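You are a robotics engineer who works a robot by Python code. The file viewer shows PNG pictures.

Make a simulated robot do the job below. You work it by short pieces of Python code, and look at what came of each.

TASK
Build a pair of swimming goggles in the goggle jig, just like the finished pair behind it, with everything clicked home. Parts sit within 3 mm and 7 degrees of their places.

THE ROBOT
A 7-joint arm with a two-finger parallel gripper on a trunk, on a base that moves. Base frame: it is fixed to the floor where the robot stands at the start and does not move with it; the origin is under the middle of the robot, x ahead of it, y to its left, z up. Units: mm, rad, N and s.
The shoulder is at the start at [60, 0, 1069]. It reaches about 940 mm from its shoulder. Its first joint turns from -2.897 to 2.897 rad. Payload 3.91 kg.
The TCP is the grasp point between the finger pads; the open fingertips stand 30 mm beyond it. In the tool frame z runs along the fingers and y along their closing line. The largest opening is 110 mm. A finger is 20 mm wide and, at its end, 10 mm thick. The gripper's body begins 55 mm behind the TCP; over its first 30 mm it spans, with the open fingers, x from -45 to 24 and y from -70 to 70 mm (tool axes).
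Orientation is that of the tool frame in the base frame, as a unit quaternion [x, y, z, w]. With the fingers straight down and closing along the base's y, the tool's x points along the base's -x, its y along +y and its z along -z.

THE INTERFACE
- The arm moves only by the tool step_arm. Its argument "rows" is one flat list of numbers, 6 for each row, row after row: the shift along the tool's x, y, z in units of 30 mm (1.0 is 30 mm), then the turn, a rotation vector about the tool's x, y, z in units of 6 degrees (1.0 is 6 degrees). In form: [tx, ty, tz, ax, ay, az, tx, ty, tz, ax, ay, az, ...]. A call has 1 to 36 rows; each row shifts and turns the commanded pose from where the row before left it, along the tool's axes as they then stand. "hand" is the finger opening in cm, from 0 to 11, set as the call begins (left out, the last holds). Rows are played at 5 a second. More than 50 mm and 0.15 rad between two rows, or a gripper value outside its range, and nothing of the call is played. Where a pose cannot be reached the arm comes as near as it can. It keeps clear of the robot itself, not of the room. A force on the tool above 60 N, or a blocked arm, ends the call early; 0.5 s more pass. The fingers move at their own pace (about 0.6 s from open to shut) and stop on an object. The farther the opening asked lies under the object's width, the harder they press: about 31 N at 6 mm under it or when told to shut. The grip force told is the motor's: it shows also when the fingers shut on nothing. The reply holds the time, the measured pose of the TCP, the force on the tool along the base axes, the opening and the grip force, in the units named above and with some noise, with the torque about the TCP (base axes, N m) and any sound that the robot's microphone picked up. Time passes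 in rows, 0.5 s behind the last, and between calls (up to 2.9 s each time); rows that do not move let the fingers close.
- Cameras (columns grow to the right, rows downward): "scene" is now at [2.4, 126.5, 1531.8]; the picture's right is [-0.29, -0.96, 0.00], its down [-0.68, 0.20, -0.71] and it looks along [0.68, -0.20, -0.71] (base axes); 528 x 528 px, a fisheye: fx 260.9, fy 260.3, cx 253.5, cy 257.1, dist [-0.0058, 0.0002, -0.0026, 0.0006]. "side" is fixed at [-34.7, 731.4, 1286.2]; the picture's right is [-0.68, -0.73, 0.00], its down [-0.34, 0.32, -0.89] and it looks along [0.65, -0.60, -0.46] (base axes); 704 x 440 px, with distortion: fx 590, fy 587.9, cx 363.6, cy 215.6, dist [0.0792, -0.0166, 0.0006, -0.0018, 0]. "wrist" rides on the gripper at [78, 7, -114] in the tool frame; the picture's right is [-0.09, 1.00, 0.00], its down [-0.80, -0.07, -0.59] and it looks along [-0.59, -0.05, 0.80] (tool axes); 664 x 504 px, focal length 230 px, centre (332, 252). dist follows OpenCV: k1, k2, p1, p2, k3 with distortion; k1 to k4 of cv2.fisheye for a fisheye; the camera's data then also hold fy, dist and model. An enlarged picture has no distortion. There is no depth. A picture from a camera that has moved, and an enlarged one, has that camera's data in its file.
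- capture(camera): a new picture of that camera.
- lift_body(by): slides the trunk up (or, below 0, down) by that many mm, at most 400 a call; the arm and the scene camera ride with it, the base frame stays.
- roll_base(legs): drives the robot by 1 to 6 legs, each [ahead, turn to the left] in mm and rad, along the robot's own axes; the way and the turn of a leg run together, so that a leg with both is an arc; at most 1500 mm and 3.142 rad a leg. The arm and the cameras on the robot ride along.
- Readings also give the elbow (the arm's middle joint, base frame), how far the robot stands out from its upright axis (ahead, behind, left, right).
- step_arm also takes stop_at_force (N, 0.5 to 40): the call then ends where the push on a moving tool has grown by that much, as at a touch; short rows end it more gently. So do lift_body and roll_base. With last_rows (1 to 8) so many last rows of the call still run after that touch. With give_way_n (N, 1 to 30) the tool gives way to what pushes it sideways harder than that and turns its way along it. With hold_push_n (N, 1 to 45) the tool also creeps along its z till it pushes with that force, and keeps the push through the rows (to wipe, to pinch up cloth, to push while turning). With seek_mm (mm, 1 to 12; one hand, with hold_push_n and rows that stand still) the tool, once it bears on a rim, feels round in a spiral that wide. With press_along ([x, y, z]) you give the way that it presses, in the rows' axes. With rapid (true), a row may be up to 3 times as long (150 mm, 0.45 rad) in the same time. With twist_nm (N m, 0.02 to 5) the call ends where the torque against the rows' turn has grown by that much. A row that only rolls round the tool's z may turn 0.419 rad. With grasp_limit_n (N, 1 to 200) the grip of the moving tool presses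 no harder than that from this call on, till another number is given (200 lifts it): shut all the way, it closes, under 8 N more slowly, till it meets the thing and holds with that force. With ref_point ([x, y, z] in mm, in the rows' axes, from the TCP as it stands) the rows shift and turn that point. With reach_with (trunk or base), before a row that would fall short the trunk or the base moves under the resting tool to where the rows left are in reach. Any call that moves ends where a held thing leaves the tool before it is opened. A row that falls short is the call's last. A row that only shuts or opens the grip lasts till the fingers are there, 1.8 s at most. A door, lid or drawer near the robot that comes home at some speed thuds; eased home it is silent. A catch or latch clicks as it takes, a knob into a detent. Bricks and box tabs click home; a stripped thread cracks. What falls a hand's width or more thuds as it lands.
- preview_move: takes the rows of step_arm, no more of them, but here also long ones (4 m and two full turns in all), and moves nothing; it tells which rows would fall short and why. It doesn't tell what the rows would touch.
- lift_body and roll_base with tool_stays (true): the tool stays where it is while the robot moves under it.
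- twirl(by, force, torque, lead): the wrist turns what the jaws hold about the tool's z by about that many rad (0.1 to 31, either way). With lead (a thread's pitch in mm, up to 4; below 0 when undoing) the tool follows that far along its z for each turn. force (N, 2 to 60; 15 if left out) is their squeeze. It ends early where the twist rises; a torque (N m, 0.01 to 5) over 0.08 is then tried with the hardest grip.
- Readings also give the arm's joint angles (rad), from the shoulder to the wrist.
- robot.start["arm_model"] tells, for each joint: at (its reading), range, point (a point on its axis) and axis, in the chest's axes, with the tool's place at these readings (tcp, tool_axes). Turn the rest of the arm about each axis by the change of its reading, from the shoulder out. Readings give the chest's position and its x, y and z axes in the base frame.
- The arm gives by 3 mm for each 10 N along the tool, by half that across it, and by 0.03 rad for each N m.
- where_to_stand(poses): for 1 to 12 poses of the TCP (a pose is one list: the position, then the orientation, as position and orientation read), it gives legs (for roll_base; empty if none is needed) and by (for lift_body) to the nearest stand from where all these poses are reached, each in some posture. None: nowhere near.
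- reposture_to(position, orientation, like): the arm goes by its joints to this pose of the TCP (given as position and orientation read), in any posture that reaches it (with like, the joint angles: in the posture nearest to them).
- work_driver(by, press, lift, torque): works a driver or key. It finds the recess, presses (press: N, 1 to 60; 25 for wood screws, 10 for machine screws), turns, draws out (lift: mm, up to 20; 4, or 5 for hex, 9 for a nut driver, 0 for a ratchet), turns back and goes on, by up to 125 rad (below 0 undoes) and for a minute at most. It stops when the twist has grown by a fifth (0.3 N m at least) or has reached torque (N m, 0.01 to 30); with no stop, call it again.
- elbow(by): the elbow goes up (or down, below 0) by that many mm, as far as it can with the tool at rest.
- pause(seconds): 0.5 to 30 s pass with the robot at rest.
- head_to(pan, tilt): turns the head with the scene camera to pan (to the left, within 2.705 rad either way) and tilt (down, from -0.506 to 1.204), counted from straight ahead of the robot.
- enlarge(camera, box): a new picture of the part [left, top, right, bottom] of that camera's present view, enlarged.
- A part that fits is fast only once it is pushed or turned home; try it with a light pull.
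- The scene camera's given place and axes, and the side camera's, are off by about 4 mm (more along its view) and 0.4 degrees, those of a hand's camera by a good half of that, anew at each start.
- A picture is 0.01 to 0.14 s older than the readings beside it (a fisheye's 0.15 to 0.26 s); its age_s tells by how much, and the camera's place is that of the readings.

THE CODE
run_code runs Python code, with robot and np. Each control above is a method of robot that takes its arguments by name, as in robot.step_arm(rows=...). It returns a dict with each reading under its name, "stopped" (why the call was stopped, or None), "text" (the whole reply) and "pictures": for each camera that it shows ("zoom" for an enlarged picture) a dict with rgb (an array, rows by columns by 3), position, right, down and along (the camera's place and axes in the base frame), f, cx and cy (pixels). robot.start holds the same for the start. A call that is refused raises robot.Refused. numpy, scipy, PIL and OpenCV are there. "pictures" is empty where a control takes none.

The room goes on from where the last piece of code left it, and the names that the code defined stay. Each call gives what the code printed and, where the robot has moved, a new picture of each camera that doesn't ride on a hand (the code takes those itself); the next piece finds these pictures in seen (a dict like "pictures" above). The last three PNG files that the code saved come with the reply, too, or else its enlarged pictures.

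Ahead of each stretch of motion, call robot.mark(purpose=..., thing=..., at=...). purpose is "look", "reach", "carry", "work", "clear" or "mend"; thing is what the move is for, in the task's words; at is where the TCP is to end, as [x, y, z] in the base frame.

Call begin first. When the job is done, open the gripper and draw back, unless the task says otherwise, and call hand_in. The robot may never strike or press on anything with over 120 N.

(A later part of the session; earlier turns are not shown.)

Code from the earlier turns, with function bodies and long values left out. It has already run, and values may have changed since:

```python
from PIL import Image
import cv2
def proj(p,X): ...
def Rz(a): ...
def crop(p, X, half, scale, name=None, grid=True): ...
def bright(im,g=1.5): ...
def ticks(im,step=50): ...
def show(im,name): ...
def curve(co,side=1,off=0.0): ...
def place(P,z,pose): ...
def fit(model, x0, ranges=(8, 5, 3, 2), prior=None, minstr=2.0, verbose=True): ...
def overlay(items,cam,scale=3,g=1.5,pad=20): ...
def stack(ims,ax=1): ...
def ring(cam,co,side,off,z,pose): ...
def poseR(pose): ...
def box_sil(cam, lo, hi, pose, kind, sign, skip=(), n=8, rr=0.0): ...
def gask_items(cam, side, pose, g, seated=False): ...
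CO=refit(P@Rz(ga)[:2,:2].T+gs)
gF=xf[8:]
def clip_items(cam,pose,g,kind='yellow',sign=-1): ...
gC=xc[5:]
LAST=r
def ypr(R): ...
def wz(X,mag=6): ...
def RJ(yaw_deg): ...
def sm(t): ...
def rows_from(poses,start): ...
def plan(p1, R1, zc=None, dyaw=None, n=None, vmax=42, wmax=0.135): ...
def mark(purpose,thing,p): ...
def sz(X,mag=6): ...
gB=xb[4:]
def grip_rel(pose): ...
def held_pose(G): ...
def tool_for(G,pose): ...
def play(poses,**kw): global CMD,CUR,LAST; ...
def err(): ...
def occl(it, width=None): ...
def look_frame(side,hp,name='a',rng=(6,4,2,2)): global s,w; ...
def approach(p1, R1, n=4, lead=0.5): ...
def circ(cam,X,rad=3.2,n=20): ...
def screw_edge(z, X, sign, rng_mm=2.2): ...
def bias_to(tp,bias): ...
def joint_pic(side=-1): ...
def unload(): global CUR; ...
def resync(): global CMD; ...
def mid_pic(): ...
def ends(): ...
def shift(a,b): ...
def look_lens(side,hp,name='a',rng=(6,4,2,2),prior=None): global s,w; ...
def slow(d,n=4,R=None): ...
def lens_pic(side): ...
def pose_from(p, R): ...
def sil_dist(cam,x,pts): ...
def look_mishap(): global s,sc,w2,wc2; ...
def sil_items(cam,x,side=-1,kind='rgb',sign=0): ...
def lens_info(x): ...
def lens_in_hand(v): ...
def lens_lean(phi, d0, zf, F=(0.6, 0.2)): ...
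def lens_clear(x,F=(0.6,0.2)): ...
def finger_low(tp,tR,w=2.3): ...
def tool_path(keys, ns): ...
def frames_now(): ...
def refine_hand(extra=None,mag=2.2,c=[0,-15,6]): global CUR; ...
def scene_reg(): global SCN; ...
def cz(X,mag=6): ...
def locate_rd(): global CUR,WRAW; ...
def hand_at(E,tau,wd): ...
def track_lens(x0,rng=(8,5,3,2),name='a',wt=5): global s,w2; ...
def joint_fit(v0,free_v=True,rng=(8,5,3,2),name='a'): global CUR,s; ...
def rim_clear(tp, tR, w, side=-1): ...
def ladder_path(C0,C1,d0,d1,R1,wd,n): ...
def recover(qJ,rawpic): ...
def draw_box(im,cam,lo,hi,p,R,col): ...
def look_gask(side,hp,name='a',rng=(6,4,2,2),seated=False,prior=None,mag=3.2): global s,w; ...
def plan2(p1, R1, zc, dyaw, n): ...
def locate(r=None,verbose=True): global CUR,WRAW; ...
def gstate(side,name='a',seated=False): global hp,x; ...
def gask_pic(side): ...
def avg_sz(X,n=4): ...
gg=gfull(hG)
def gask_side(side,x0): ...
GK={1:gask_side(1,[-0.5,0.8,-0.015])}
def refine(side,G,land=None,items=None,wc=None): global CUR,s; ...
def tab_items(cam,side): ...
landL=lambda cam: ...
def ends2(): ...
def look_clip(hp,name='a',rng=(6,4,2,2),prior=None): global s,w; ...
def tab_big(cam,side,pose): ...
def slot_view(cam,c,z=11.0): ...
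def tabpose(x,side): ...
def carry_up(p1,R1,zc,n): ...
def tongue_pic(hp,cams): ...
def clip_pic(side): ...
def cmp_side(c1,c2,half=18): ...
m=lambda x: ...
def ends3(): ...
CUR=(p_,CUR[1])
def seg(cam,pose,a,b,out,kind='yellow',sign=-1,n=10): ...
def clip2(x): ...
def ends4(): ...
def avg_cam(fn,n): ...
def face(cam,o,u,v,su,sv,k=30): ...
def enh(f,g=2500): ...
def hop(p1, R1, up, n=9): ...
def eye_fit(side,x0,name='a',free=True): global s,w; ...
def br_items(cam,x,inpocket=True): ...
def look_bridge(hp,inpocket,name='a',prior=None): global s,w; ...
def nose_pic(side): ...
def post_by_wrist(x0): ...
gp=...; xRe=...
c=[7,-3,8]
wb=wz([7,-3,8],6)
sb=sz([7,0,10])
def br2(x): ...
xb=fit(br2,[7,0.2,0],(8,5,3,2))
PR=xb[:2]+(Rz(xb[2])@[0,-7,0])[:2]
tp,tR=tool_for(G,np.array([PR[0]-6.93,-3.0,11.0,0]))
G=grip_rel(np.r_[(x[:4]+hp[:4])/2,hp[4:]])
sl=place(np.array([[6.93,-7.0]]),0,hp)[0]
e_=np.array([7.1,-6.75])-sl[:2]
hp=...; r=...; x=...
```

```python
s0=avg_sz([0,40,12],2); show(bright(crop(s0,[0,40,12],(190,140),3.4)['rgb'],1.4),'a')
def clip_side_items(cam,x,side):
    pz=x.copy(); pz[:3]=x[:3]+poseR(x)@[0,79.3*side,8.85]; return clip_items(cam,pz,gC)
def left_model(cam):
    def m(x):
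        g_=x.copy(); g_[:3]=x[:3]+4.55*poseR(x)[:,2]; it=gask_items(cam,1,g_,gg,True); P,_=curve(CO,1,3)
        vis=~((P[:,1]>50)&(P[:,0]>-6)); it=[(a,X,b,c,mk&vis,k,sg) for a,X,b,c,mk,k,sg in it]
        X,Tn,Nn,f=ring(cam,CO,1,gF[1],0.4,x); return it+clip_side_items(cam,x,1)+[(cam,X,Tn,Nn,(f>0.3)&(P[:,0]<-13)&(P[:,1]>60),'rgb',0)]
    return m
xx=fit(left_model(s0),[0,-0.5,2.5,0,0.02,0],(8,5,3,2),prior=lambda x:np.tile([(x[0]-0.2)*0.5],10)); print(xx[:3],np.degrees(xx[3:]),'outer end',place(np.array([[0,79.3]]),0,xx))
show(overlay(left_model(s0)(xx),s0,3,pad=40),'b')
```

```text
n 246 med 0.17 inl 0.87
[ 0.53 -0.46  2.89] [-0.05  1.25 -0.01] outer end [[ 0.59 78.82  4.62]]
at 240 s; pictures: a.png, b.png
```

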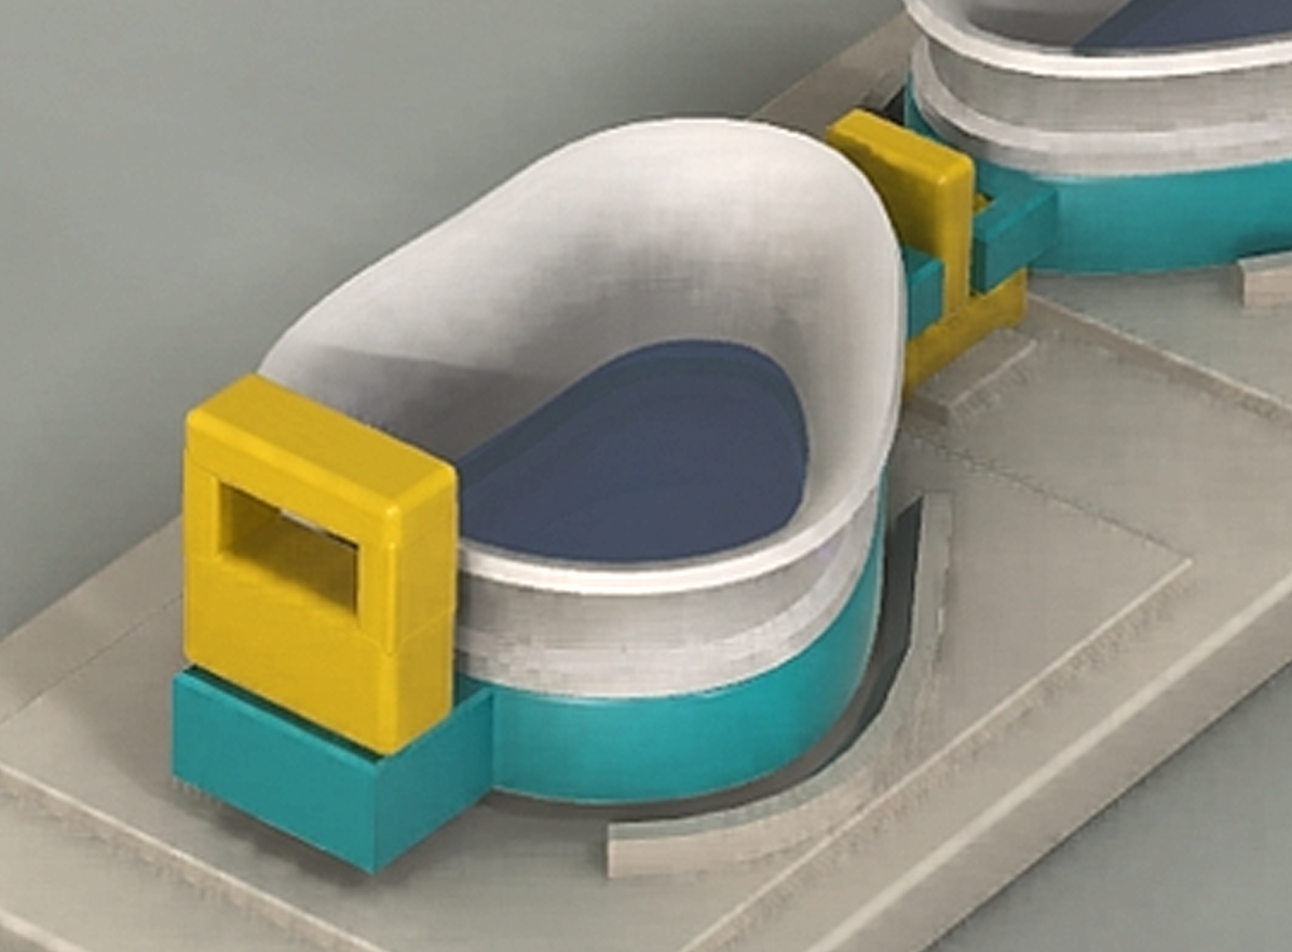

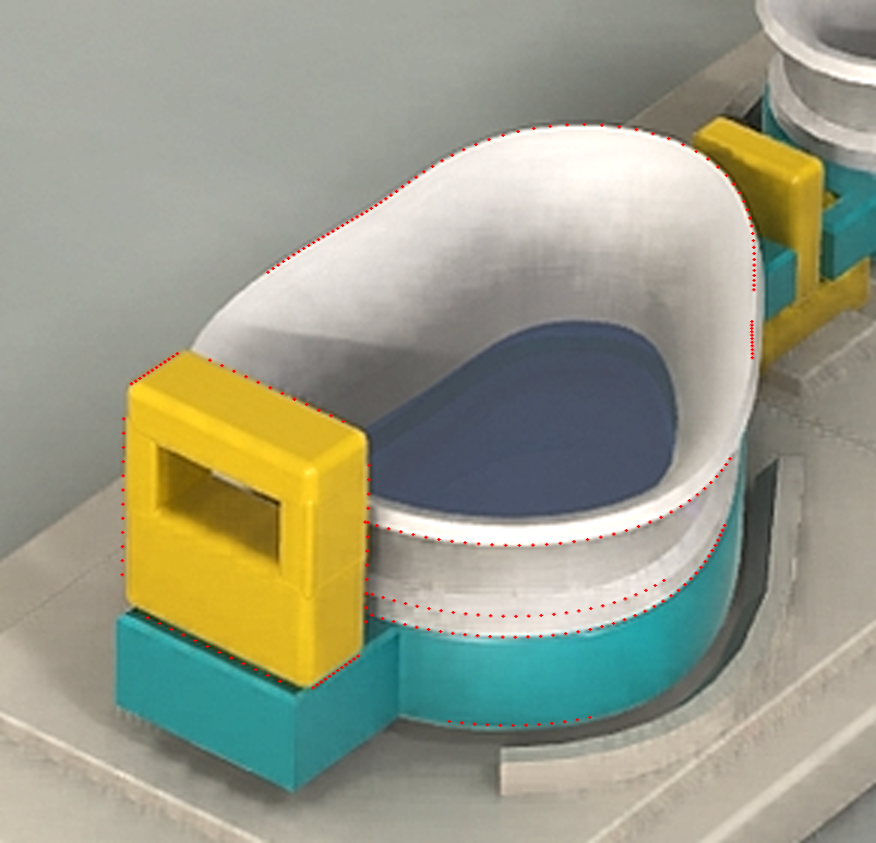

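```python
mark('mend','right eyepiece',CUR[0]+[0,0.6,0]); p_=CUR[0].copy(); Rh=CUR[1]
r=play([(p_+d_,Rh) for d_ in np.array([[0,0.1,2.5],[0,0.4,4.8],[0,0.7,5.7]])]); locate(); err(); hp=held_pose(G); print('by grip',hp[:3],np.degrees(hp[3:]))
def left_now(x0):
    s0=avg_sz([0,40,12],2); show(bright(crop(s0,[0,40,12],(190,140),3.4)['rgb'],1.4),'a')
    xx=fit(left_model(s0),x0,(8,5,3,2),prior=lambda x:np.tile([(x[0]-0.2)*0.5],10)); print('left',xx[:3],np.degrees(xx[3:]),'outer end',place(np.array([[0,79.3]]),0,xx)); return xx
xx=left_now([0.3,0,2.5,0,0.01,0]); show(nose_pic(-1),'b')
```

```text
time: 240.4 | position: [512.6, 116.8, 800.0] | contact_force: [-0.2, -1.7, 2.7] | torque: [-0.06, -0.01, 0.01] | width: 44.9 | finger_force: 30.8 | joints allow a turn about the tool's z of: [5.411, -2.793]
screws ['j2', 'c0'] rms px 0.04 
 TCP [ -1.22 -50.12  42.85] ypr [81.41 -0.19 -0.13] 
 vs reading [-0.14  0.44  0.54] [-0.01  0.01 -0.04] sd [0.12 0.1  0.22] [0.11 0.11 0.05]
 actual-cmd [ 0.91 -2.11 -0.42] [-0.34 -0.24  0.08] q [0.075, 0.716, 0.236, 2.194, -0.572, 0.29, -0.761] chest [70.4, 3.5, 1069.2]
by grip [ 0.16 -0.55  1.98] [-0.02 -0.29 -0.2 ]
  n 249 med 0.18 inl 0.86
left [ 0.57 -0.46  2.89] [-0.01  1.21  0.  ] outer end [[ 0.58 78.82  4.56]]
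at 240 s; pictures: scene, side, a.png, b.png
```

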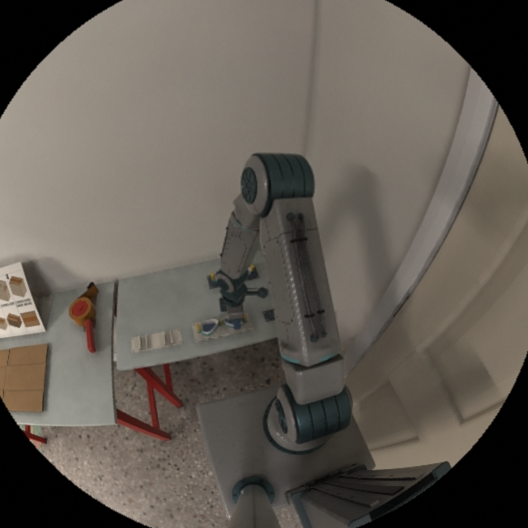

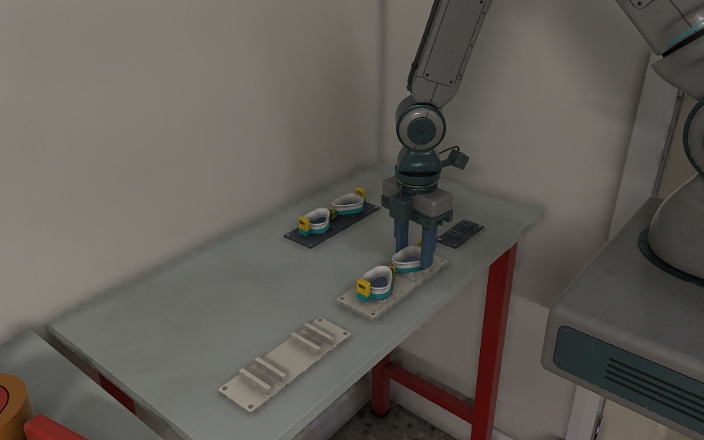

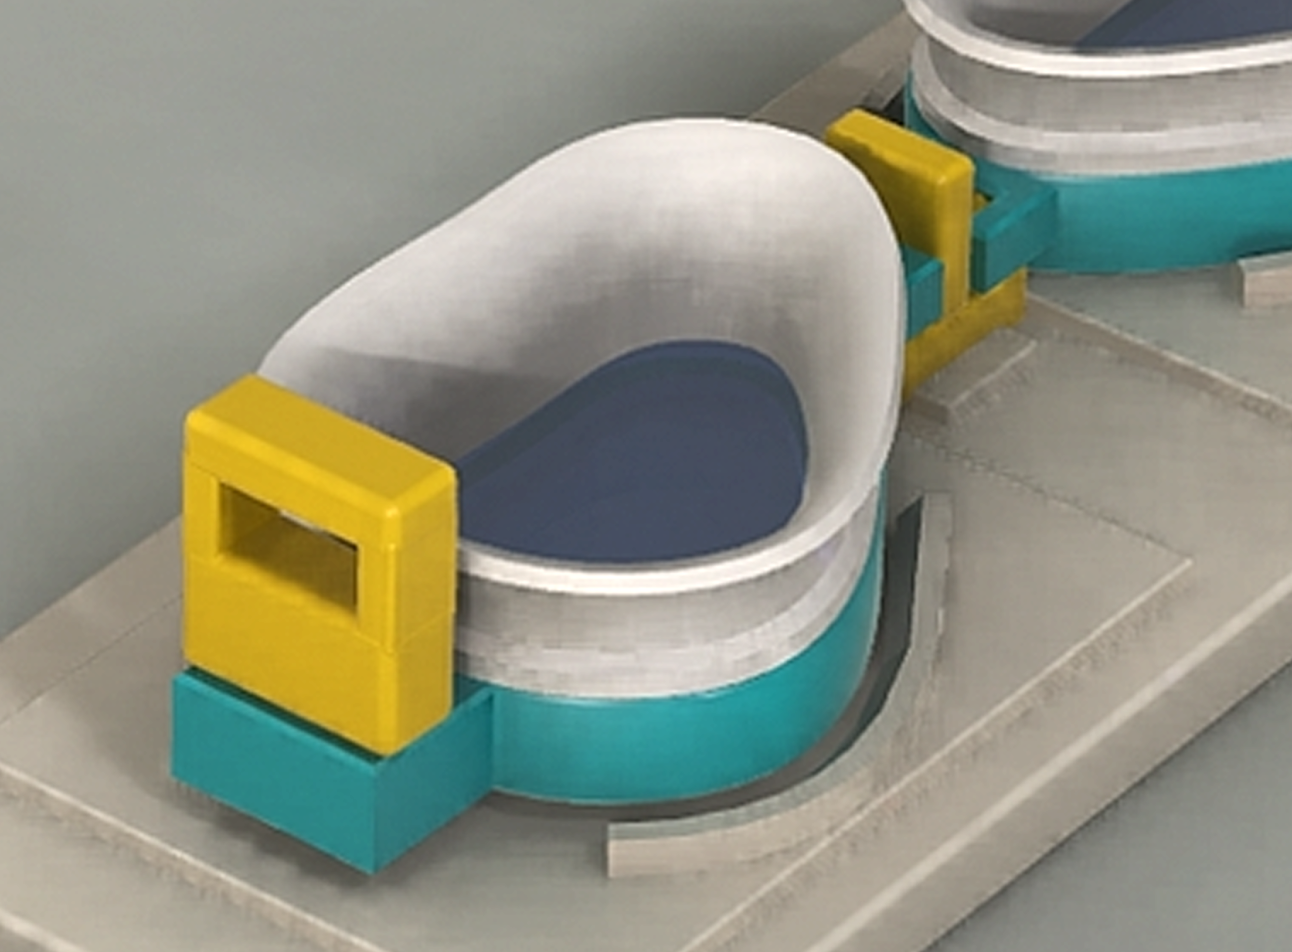

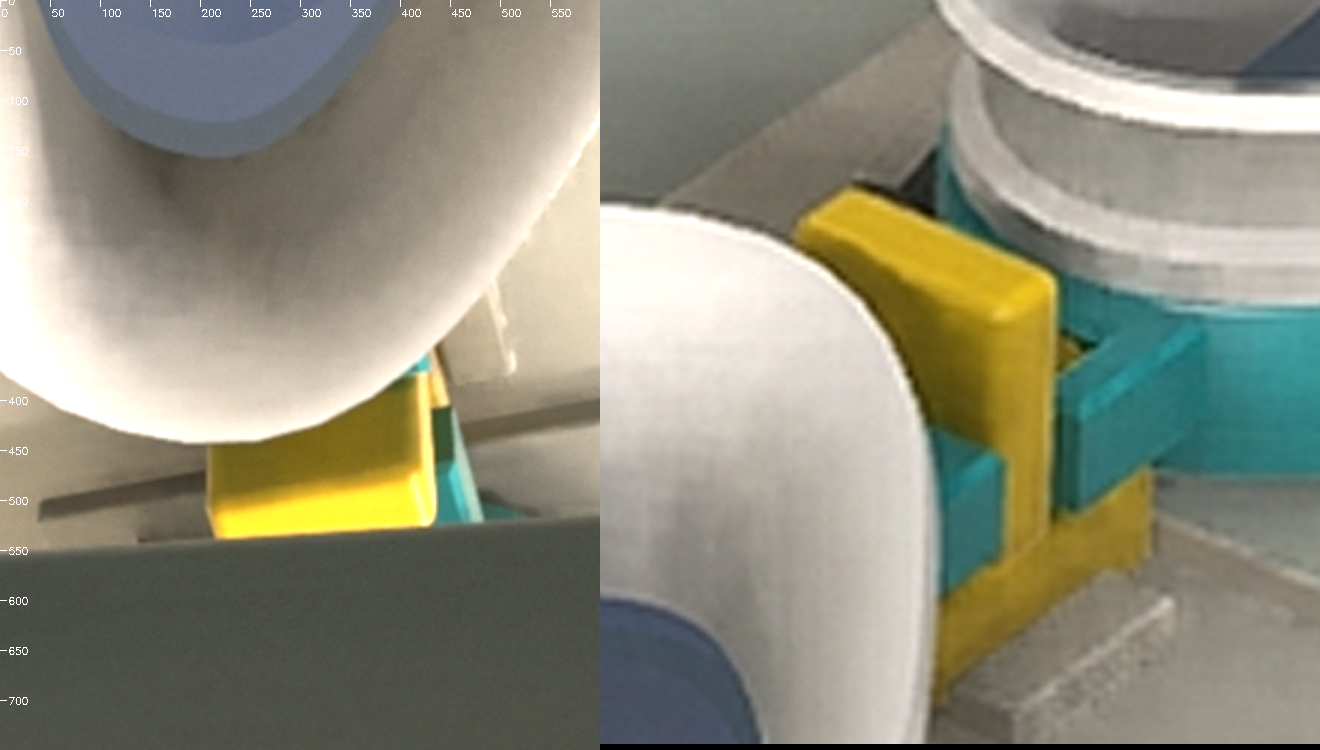

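```python
e0=ends4(); p_=CUR[0].copy(); Rh=CUR[1]
r=play([(p_+d_,Rh) for d_ in np.array([[0,0.1,1.0],[0,0.2,1.8]])]); locate(); err(); hp=held_pose(G); print('by grip',hp[:3],np.degrees(hp[3:]))
xx=left_now([0.3,0,2.5,0,0.01,0]); show(nose_pic(-1),'b'); print([shift(a_,b_) for a_,b_ in zip(e0,ends4())])
```

```text
time: 241.0 | position: [513.1, 118.3, 801.0] | contact_force: [-0.1, 0.4, 0.4] | torque: [-0.01, -0.01, 0.01] | width: 44.9 | finger_force: 30.3 | joints allow a turn about the tool's z of: [5.411, -2.793]
screws ['j2', 'c0'] rms px 0.04 
 TCP [ -1.05 -49.96  44.19] ypr [81.42  0.03 -0.08] 
 vs reading [-0.68 -0.82  0.89] [-0.04  0.01 -0.03] sd [0.12 0.11 0.23] [0.11 0.11 0.05]
 actual-cmd [ 1.09 -2.14 -0.87] [-0.33 -0.02  0.13] q [0.079, 0.712, 0.239, 2.196, -0.571, 0.29, -0.763] chest [70.6, 3.6, 1069.4]
by grip [ 0.28 -0.23  3.51] [-0.   -0.06 -0.14]
  n 248 med 0.17 inl 0.87
left [ 0.56 -0.07  3.03] [ 0.05  0.01 -0.12] outer end [[ 0.49 79.23  3.04]]
[(np.float64(-0.2), np.float64(1.04), 0.99), (np.float64(-0.4), np.float64(0.72), 0.94), (np.float64(-0.2), np.float64(-2.09), 1.0)]
at 241 s; pictures: scene, side, a.png, b.png
```

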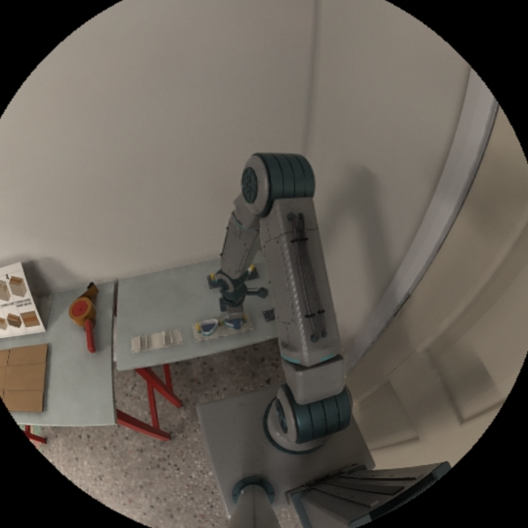

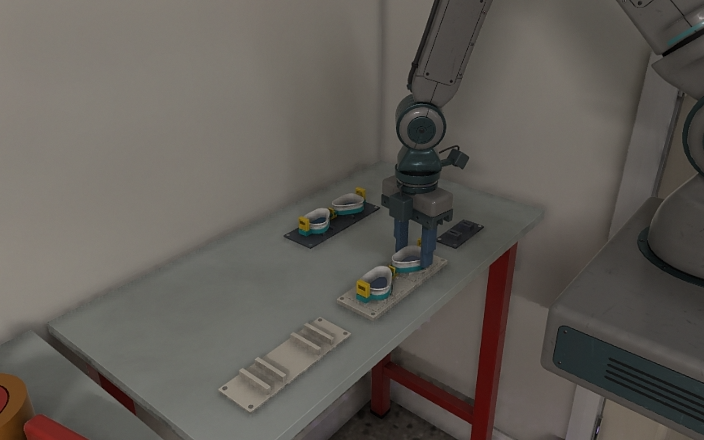

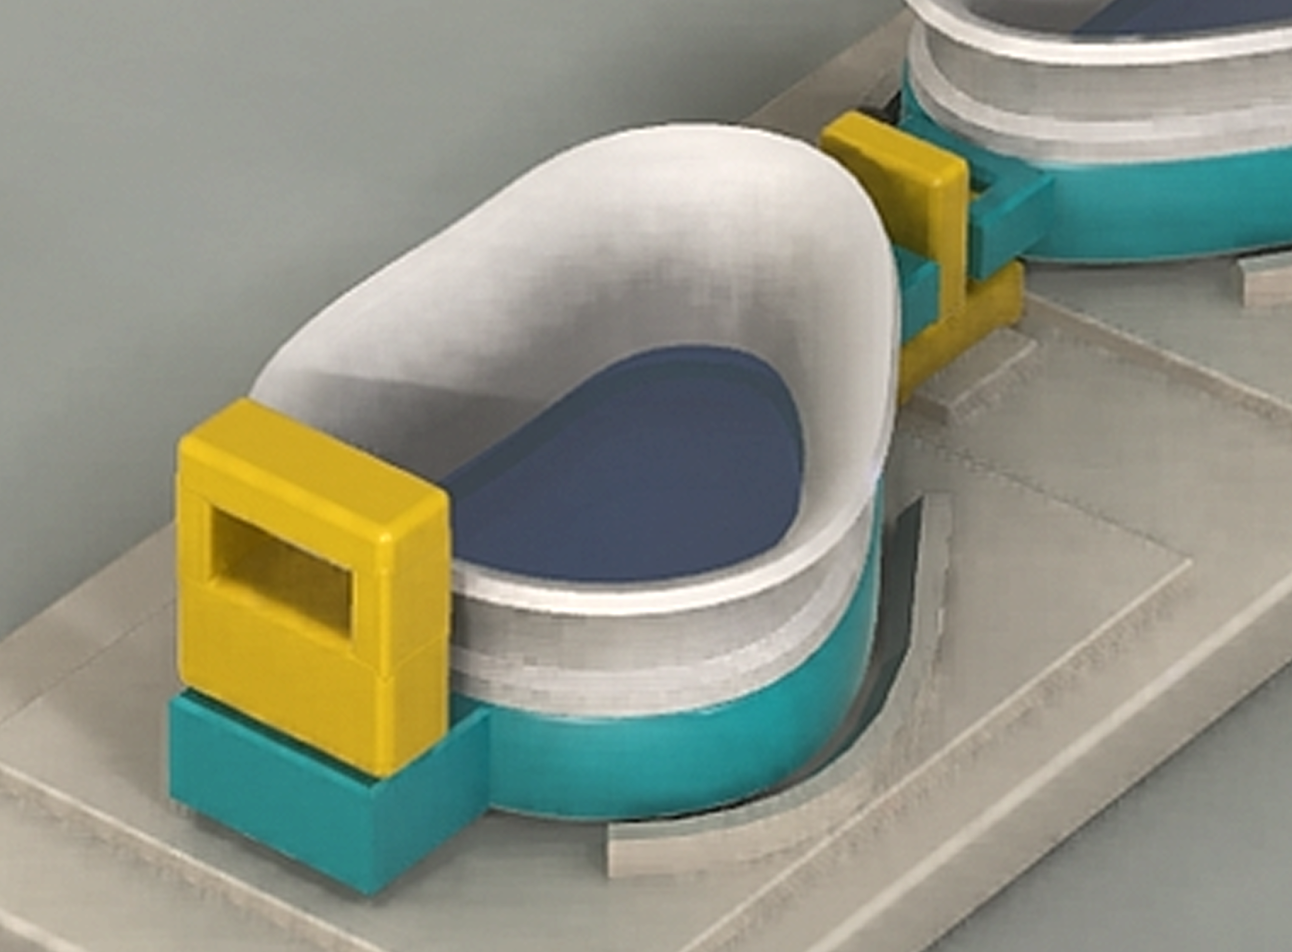

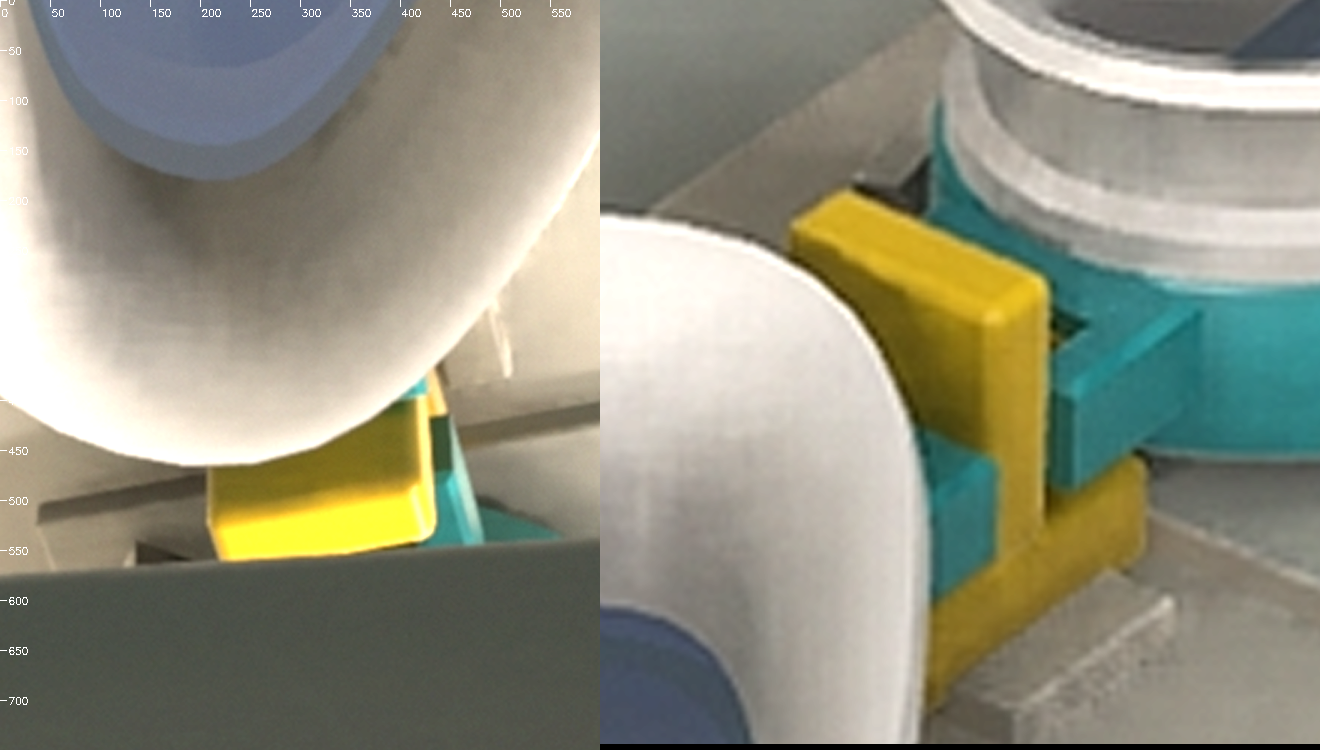

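```python
import os,glob
fs=sorted(glob.glob('**/*_zoom.png',recursive=True),key=lambda f:int(os.path.basename(f).split('_')[0])); print(len(fs),fs[-3:],os.getcwd(),os.listdir('.')[:10])
if fs: print(Image.open(fs[-1]).info)
```

```text
1268 ['pics/1702_zoom.png', 'pics/1703_zoom.png', 'pics/1704_zoom.png'] /workdir/runs/start0 ['full.png', 'now.json', '.link', 'w0_clips.png', 't.png', 's_ref2.png', 'c_jig.png', '.new', 'w0_jigR.png', 'a.png']
{}
at 241 s; pictures: none, as the robot has not moved
```

```python
sd_=[f for f in fs if int(os.path.basename(f).split('_')[0])>1470 and Image.open(f).size==(704,440)]
th=[]
for f in sd_:
    im=cv2.resize(bright(np.array(Image.open(f).convert('RGB')),1.4),(211,132),interpolation=cv2.INTER_AREA); cv2.putText(im,os.path.basename(f).split('_')[0],(3,14),0,0.5,(255,0,0),1); th.append(im)
while len(th)%7: th.append(th[0]*0)
show(stack([stack(th[i:i+7]) for i in range(0,len(th),7)],0),'a')
```

```text
Traceback (most recent call last):
  File "code164", line 6, in <module>
    show(stack([stack(th[i:i+7]) for i in range(0,len(th),7)],0),'a')
         ~~~~~^^^^^^^^^^^^^^^^^^^^^^^^^^^^^^^^^^^^^^^^^^^^^^^^^^
  File "code22", line 65, in stack
    m=max(i.shape[1-ax] for i in ims)
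ValueError: max() iterable argument is empty
at 241 s; pictures: none, as the robot has not moved
```

```python
from collections import Counter
late=[f for f in fs if int(os.path.basename(f).split('_')[0])>1470]
print(Counter(Image.open(f).size for f in late))
sd_=[f for f in late if Image.open(f).size[0]>690]
th=[]
for f in sd_:
    im=cv2.resize(bright(np.array(Image.open(f).convert('RGB')),1.4),(211,132),interpolation=cv2.INTER_AREA); cv2.putText(im,os.path.basename(f).split('_')[0],(3,14),0,0.5,(255,0,0),1); th.append(im)
while len(th)%7: th.append(th[0]*0)
show(stack([stack(th[i:i+7]) for i in range(0,len(th),7)],0),'a')
```

```text
Counter({(664, 504): 120, (704, 442): 47})
at 241 s; pictures: a.png
```

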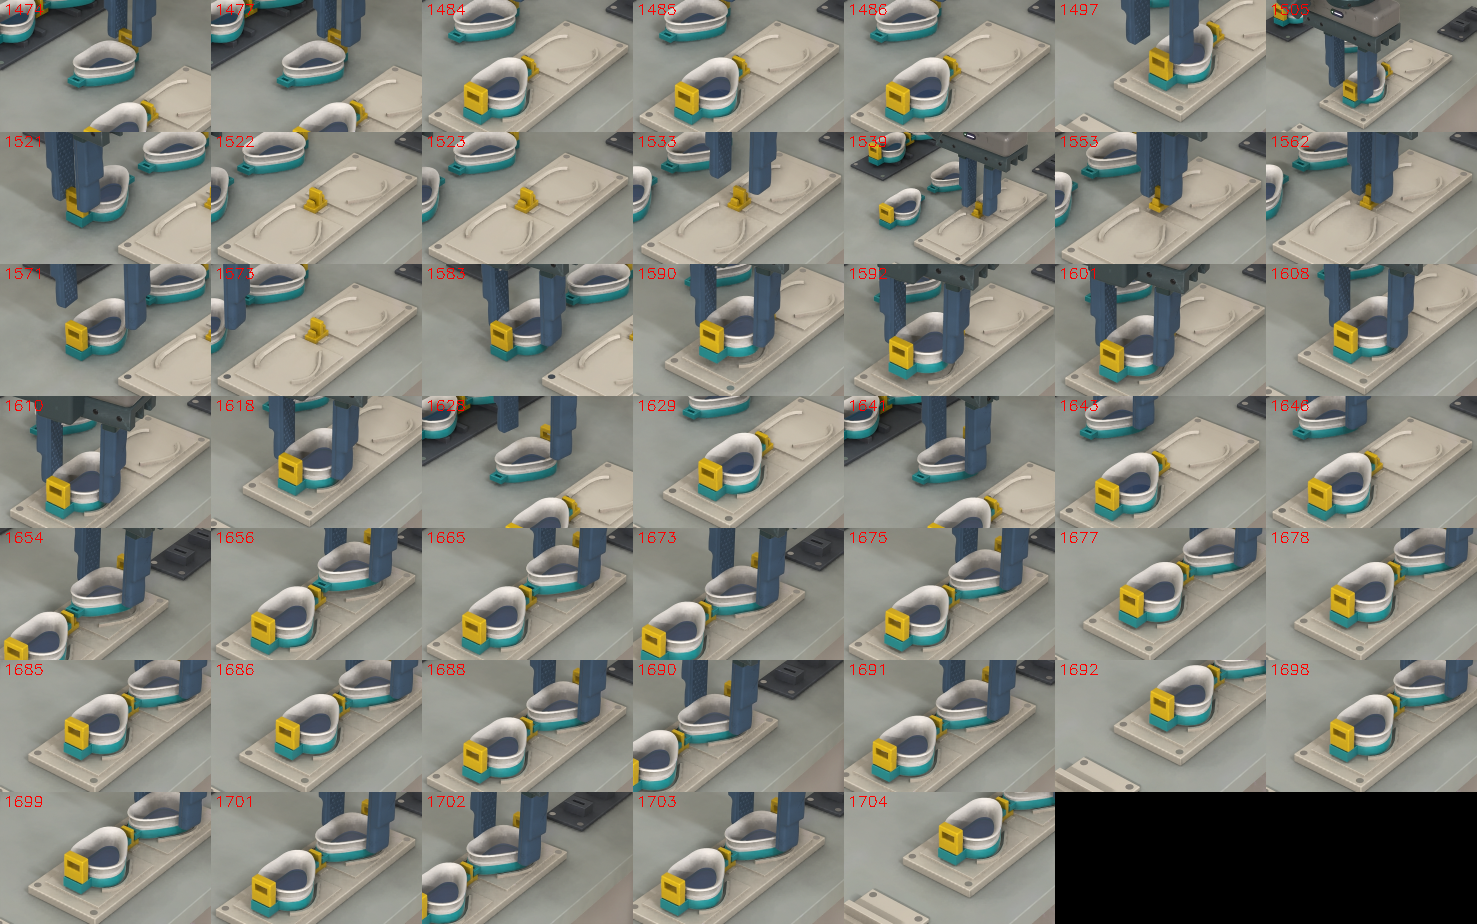

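```python
def old(n,X):
    q=dict(sz(X)); q={k:v for k,v in q.items() if not k.startswith('_')}; q['rgb']=np.array(Image.open(f'pics/{n}_zoom.png').convert('RGB')); return q
ST={'unflipped':old(1484,[7,0,9]),'bare':old(1573,[6.8,-0.3,7.9]),'S0':old(1646,[7,0,10]),'S0b':old(1665,[7,-4,10]),'S1':old(1675,[7,-4,10]),'S3':old(1701,[7,-4,10])}
ims=[]
for k,cam in ST.items():
    q=crop(cam,[7,0,9],(36,48),7); im=bright(q['rgb'],1.6)
    for a_,b_ in [([-6,-10,0],[-6,10,0]),([-6,-10,5.3],[-6,10,5.3]),([-6,-10,0],[-6,-10,5.3]),([-6,-2,5.3],[-6,-2,18.7]),([-6,2,5.3],[-6,2,18.7]),([-6,-2,18.7],[6,-2,18.7])]:
        uv=proj(q,np.array([a_,b_],float)+[6.9,0,0]); cv2.line(im,tuple(np.round(uv[0]).astype(int).tolist()),tuple(np.round(uv[1]).astype(int).tolist()),(255,0,0),1,cv2.LINE_AA)
    cv2.putText(im,k,(60,40),0,0.8,(255,0,0),2); ims.append(ticks(im))
show(stack(ims[:3]),'a'); show(stack(ims[3:]),'b')
for k,cam in ST.items():
    if k!='bare':
        xx=fit(left_model(cam),[0.3,0,2.5,0,0.01,0],(8,5,3,2),prior=lambda x:np.tile([(x[0]-0.1)*3],10),verbose=False); print(k,xx[:3],np.degrees(xx[3:]),'outer end',place(np.array([[0,79.3]]),0,xx))
```

```text
unflipped [0.11 0.69 2.22] [-0.28  0.01  0.16] outer end [[ 0.5  79.99  2.23]]
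S0 [0.12 1.21 3.77] [ 0.25 -0.75  0.23] outer end [[-0.23 80.51  2.74]]
S0b [0.12 1.22 3.88] [ 0.28 -0.79  0.21] outer end [[-0.27 80.52  2.79]]
S1 [0.11 0.13 3.4 ] [0.03 1.26 0.08] outer end [[ 0.08 79.41  5.15]]
S3 [0.12 0.58 3.61] [0.16 0.   0.  ] outer end [[-0.1  79.88  3.62]]
at 241 s; pictures: a.png, b.png
```

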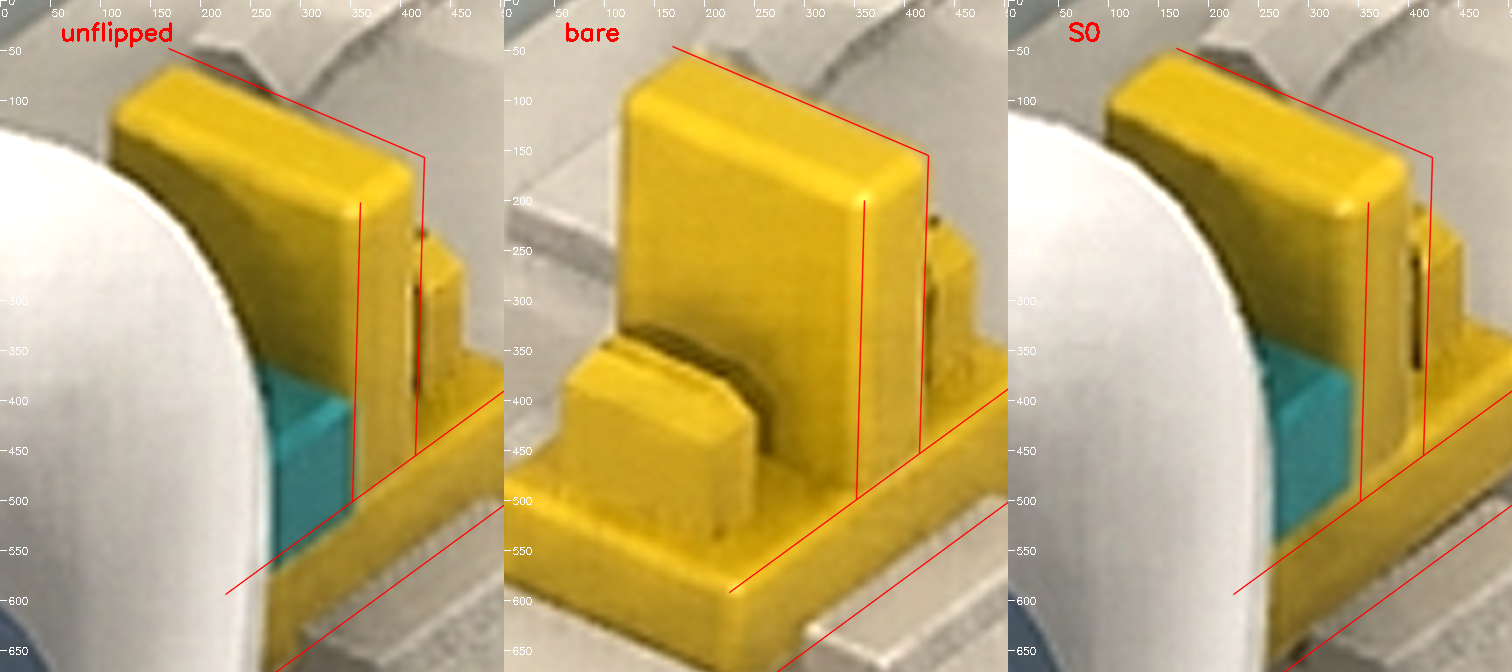

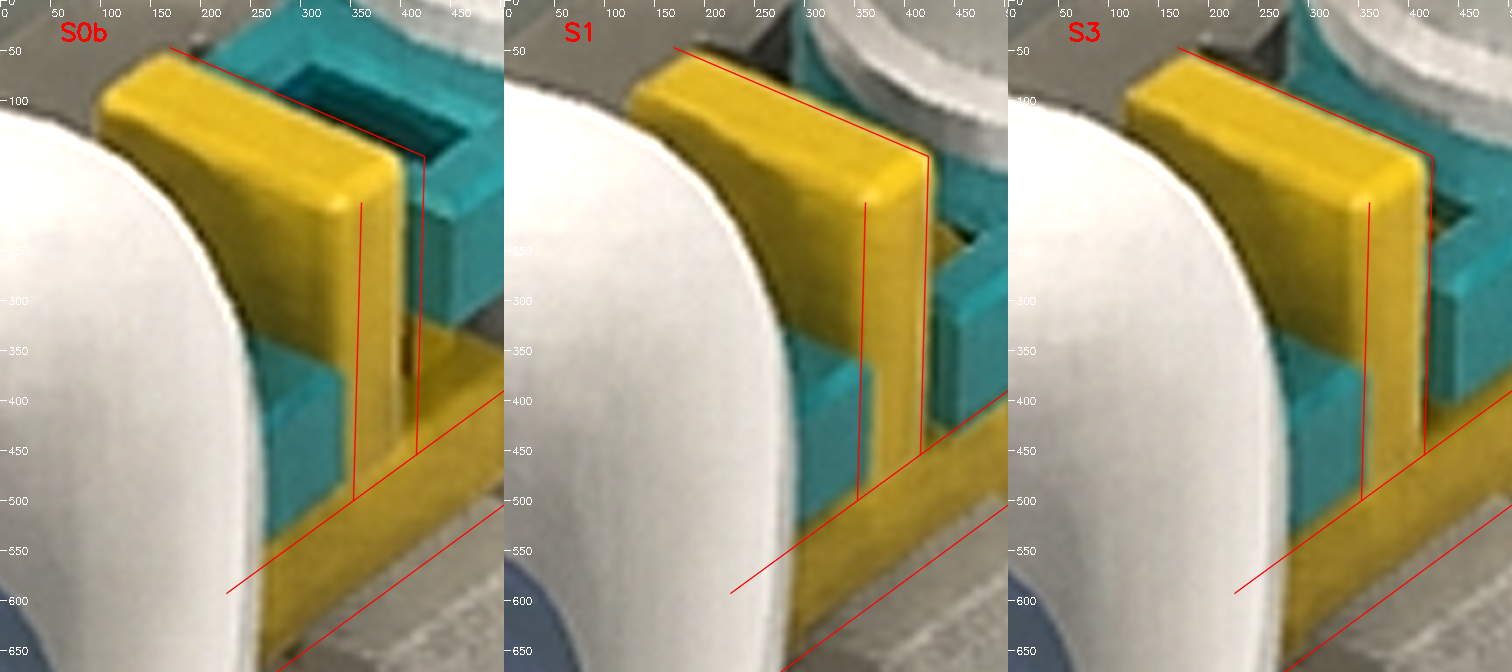

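```python
mark('clear','right eyepiece',CUR[0]+[0,0,26])
play([(CUR[0]+[0,0,-0.3],CUR[1])]*2,hand=7.7)
pp=np.array([1.8,0,37.2]); mark('reach','both eyepieces',pp)
if LAST['width']>70 and LAST['stopped'] is None:
    ps=plan2(pp+[0,0,22],RJ(0),72,-ypr(CUR[1])[0],16); print([(np.round(p_,0),round(ypr(R_)[0])) for p_,R_ in ps])
    rw=np.array(rows_from(ps,CUR)).reshape(-1,6); print(np.radians(np.linalg.norm(rw[:,3:],axis=1).max()*6))
def both_now():
    cam=avg_sz([7,-4,10],2); xx=fit(left_model(cam),[0.3,0,2.8,0,0,0],(8,5,3,2),prior=lambda x:np.tile([(x[0]-0.3)*3],10),verbose=False); print('left',xx[:3],np.degrees(xx[3:]),'outer end',place(np.array([[0,79.3]]),0,xx))
    q=crop(cam,[7,0,9],(48,48),7); im=bright(q['rgb'],1.6)
    for a_,b_ in [([-6,-10,0],[-6,10,0]),([-6,-10,5.3],[-6,10,5.3]),([-6,-10,0],[-6,-10,5.3]),([-6,-2,5.3],[-6,-2,18.7]),([-6,2,5.3],[-6,2,18.7]),([-6,-2,18.7],[6,-2,18.7])]:
        uv=proj(q,np.array([a_,b_],float)+[6.9,0,0]); cv2.line(im,tuple(np.round(uv[0]).astype(int).tolist()),tuple(np.round(uv[1]).astype(int).tolist()),(255,0,0),1,cv2.LINE_AA)
    return stack([ticks(im),bright(cam['rgb'],1.4)])
show(both_now(),'a')
```

```text
time: 241.8 | position: [513.1, 118.4, 801.0] | contact_force: [-0.6, 0.1, -0.2] | torque: [0.0, -0.03, -0.01] | width: 77.0 | finger_force: 0.1 | joints allow a turn about the tool's z of: [5.411, -2.793]
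[(array([ -1., -50.,  48.]), 81), (array([ -1., -49.,  58.]), 81), (array([ -1., -47.,  68.]), 78), (array([ -1., -43.,  72.]), 72), (array([ -0., -39.,  72.]), 64), (array([ -0., -34.,  72.]), 57), (array([  0., -29.,  72.]), 49), (array([  0., -23.,  72.]), 42), (array([  1., -18.,  72.]), 34), (array([  1., -13.,  72.]), 27), (array([ 1., -8., 72.]), 19), (array([ 2., -4., 70.]), 12), (array([ 2., -2., 67.]), 5), (array([ 2., -0., 64.]), 1), (array([ 2.,  0., 60.]), 0), (array([ 2.,  0., 59.]), 0)]
0.13013274329314978
left [0.31 0.11 3.1 ] [ 0.08 -0.   -2.3 ] outer end [[ 0.2  79.41  3.09]]
at 242 s; pictures: scene, side, a.png
```

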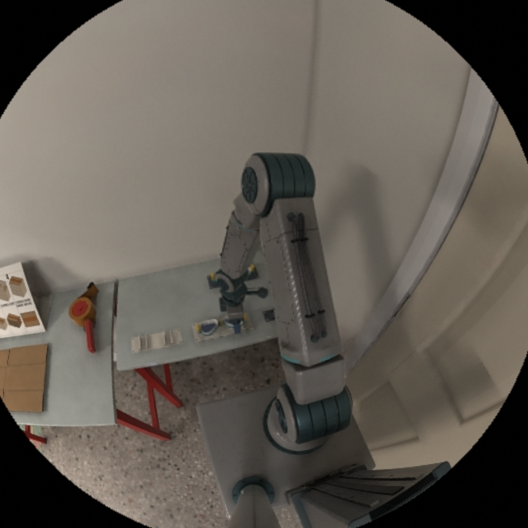

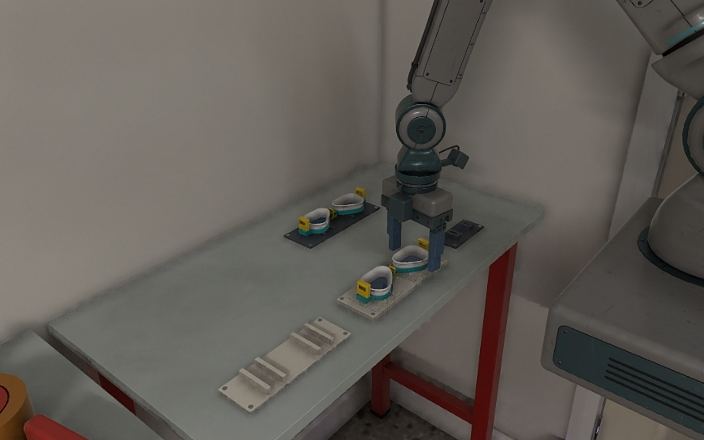

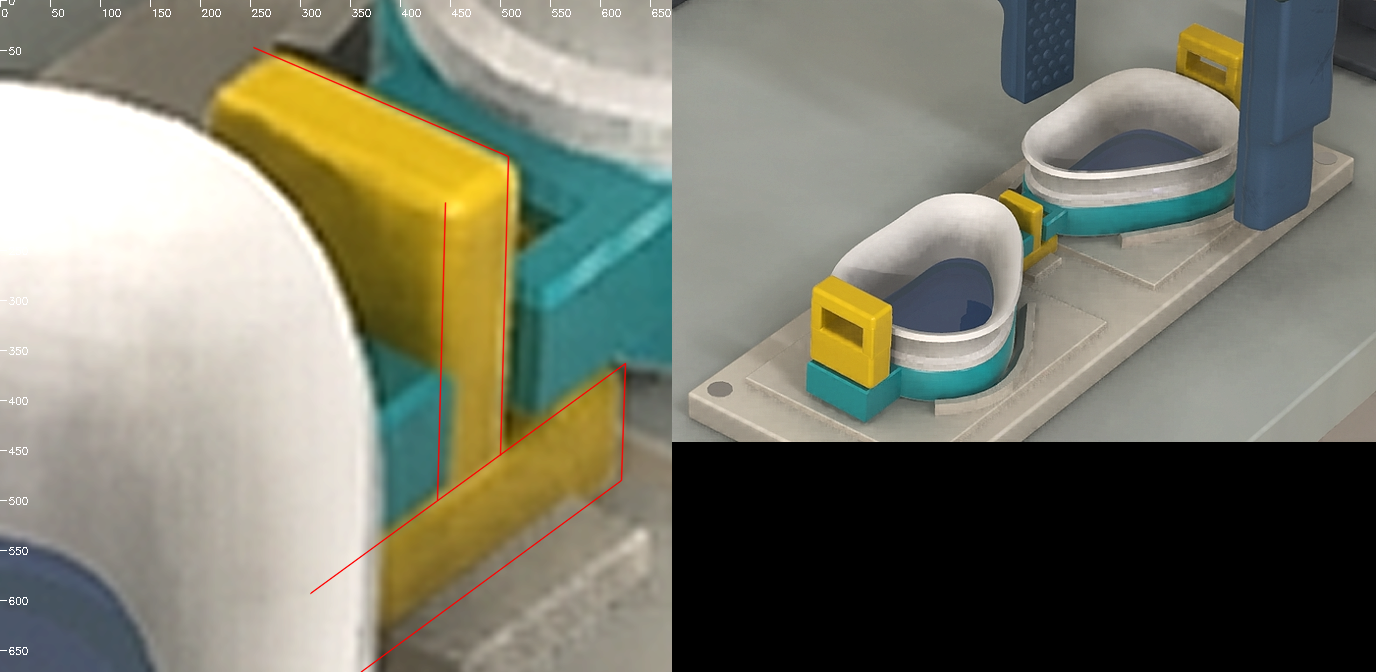

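```python
play(ps); locate(); err()
Pin=curve(CO,1,-2.9)[0]
for yy in (37.5,38.5,49,53.5): 
    m_=np.abs(Pin[:,1]-yy)<1; print(yy,Pin[m_,0].min().round(1),Pin[m_,0].max().round(1))
show(both_now(),'a'); show(bright(wz([3,0,10],2.0)['rgb'],1.4),'b'); J_before=bright(crop(wz([7,0,8],6),[7,0,8],(150,110),3)['rgb'],1.8); show(J_before,'c')
```

```text
time: 245.4 | position: [508.0, 167.0, 816.6] | contact_force: [0.5, 1.8, -0.6] | torque: [-0.03, 0.0, 0.04] | width: 77.0 | finger_force: 0.0 | joints allow a turn about the tool's z of: [3.84, -4.363]
screws ['j0', 'j1', 'j2', 'c0', 'c1', 'c2', 'l2', 'l3', 'c3'] rms px 0.21 
 TCP [ 1.23  0.47 59.68] ypr [-0.02 -0.13 -0.15] 
 vs reading [-0.05  0.67  0.78] [-0.12  0.07 -0.08] sd [0.08 0.07 0.04] [0.02 0.07 0.01]
 actual-cmd [ 0.83 -1.68 -0.42] [-0.35 -0.15 -0.02] q [-0.265, 0.668, -0.016, 2.164, 0.024, 0.309, 0.23] chest [70.7, 3.7, 1069.5]
37.5 -12.8 14.4
38.5 -13.4 14.5
49 -17.7 14.7
53.5 -18.0 14.5
left [0.31 0.18 3.2 ] [ 0.15 -0.03 -2.31] outer end [[ 0.11 79.48  3.16]]
at 245 s; pictures: scene, side, a.png, b.png, c.png
```

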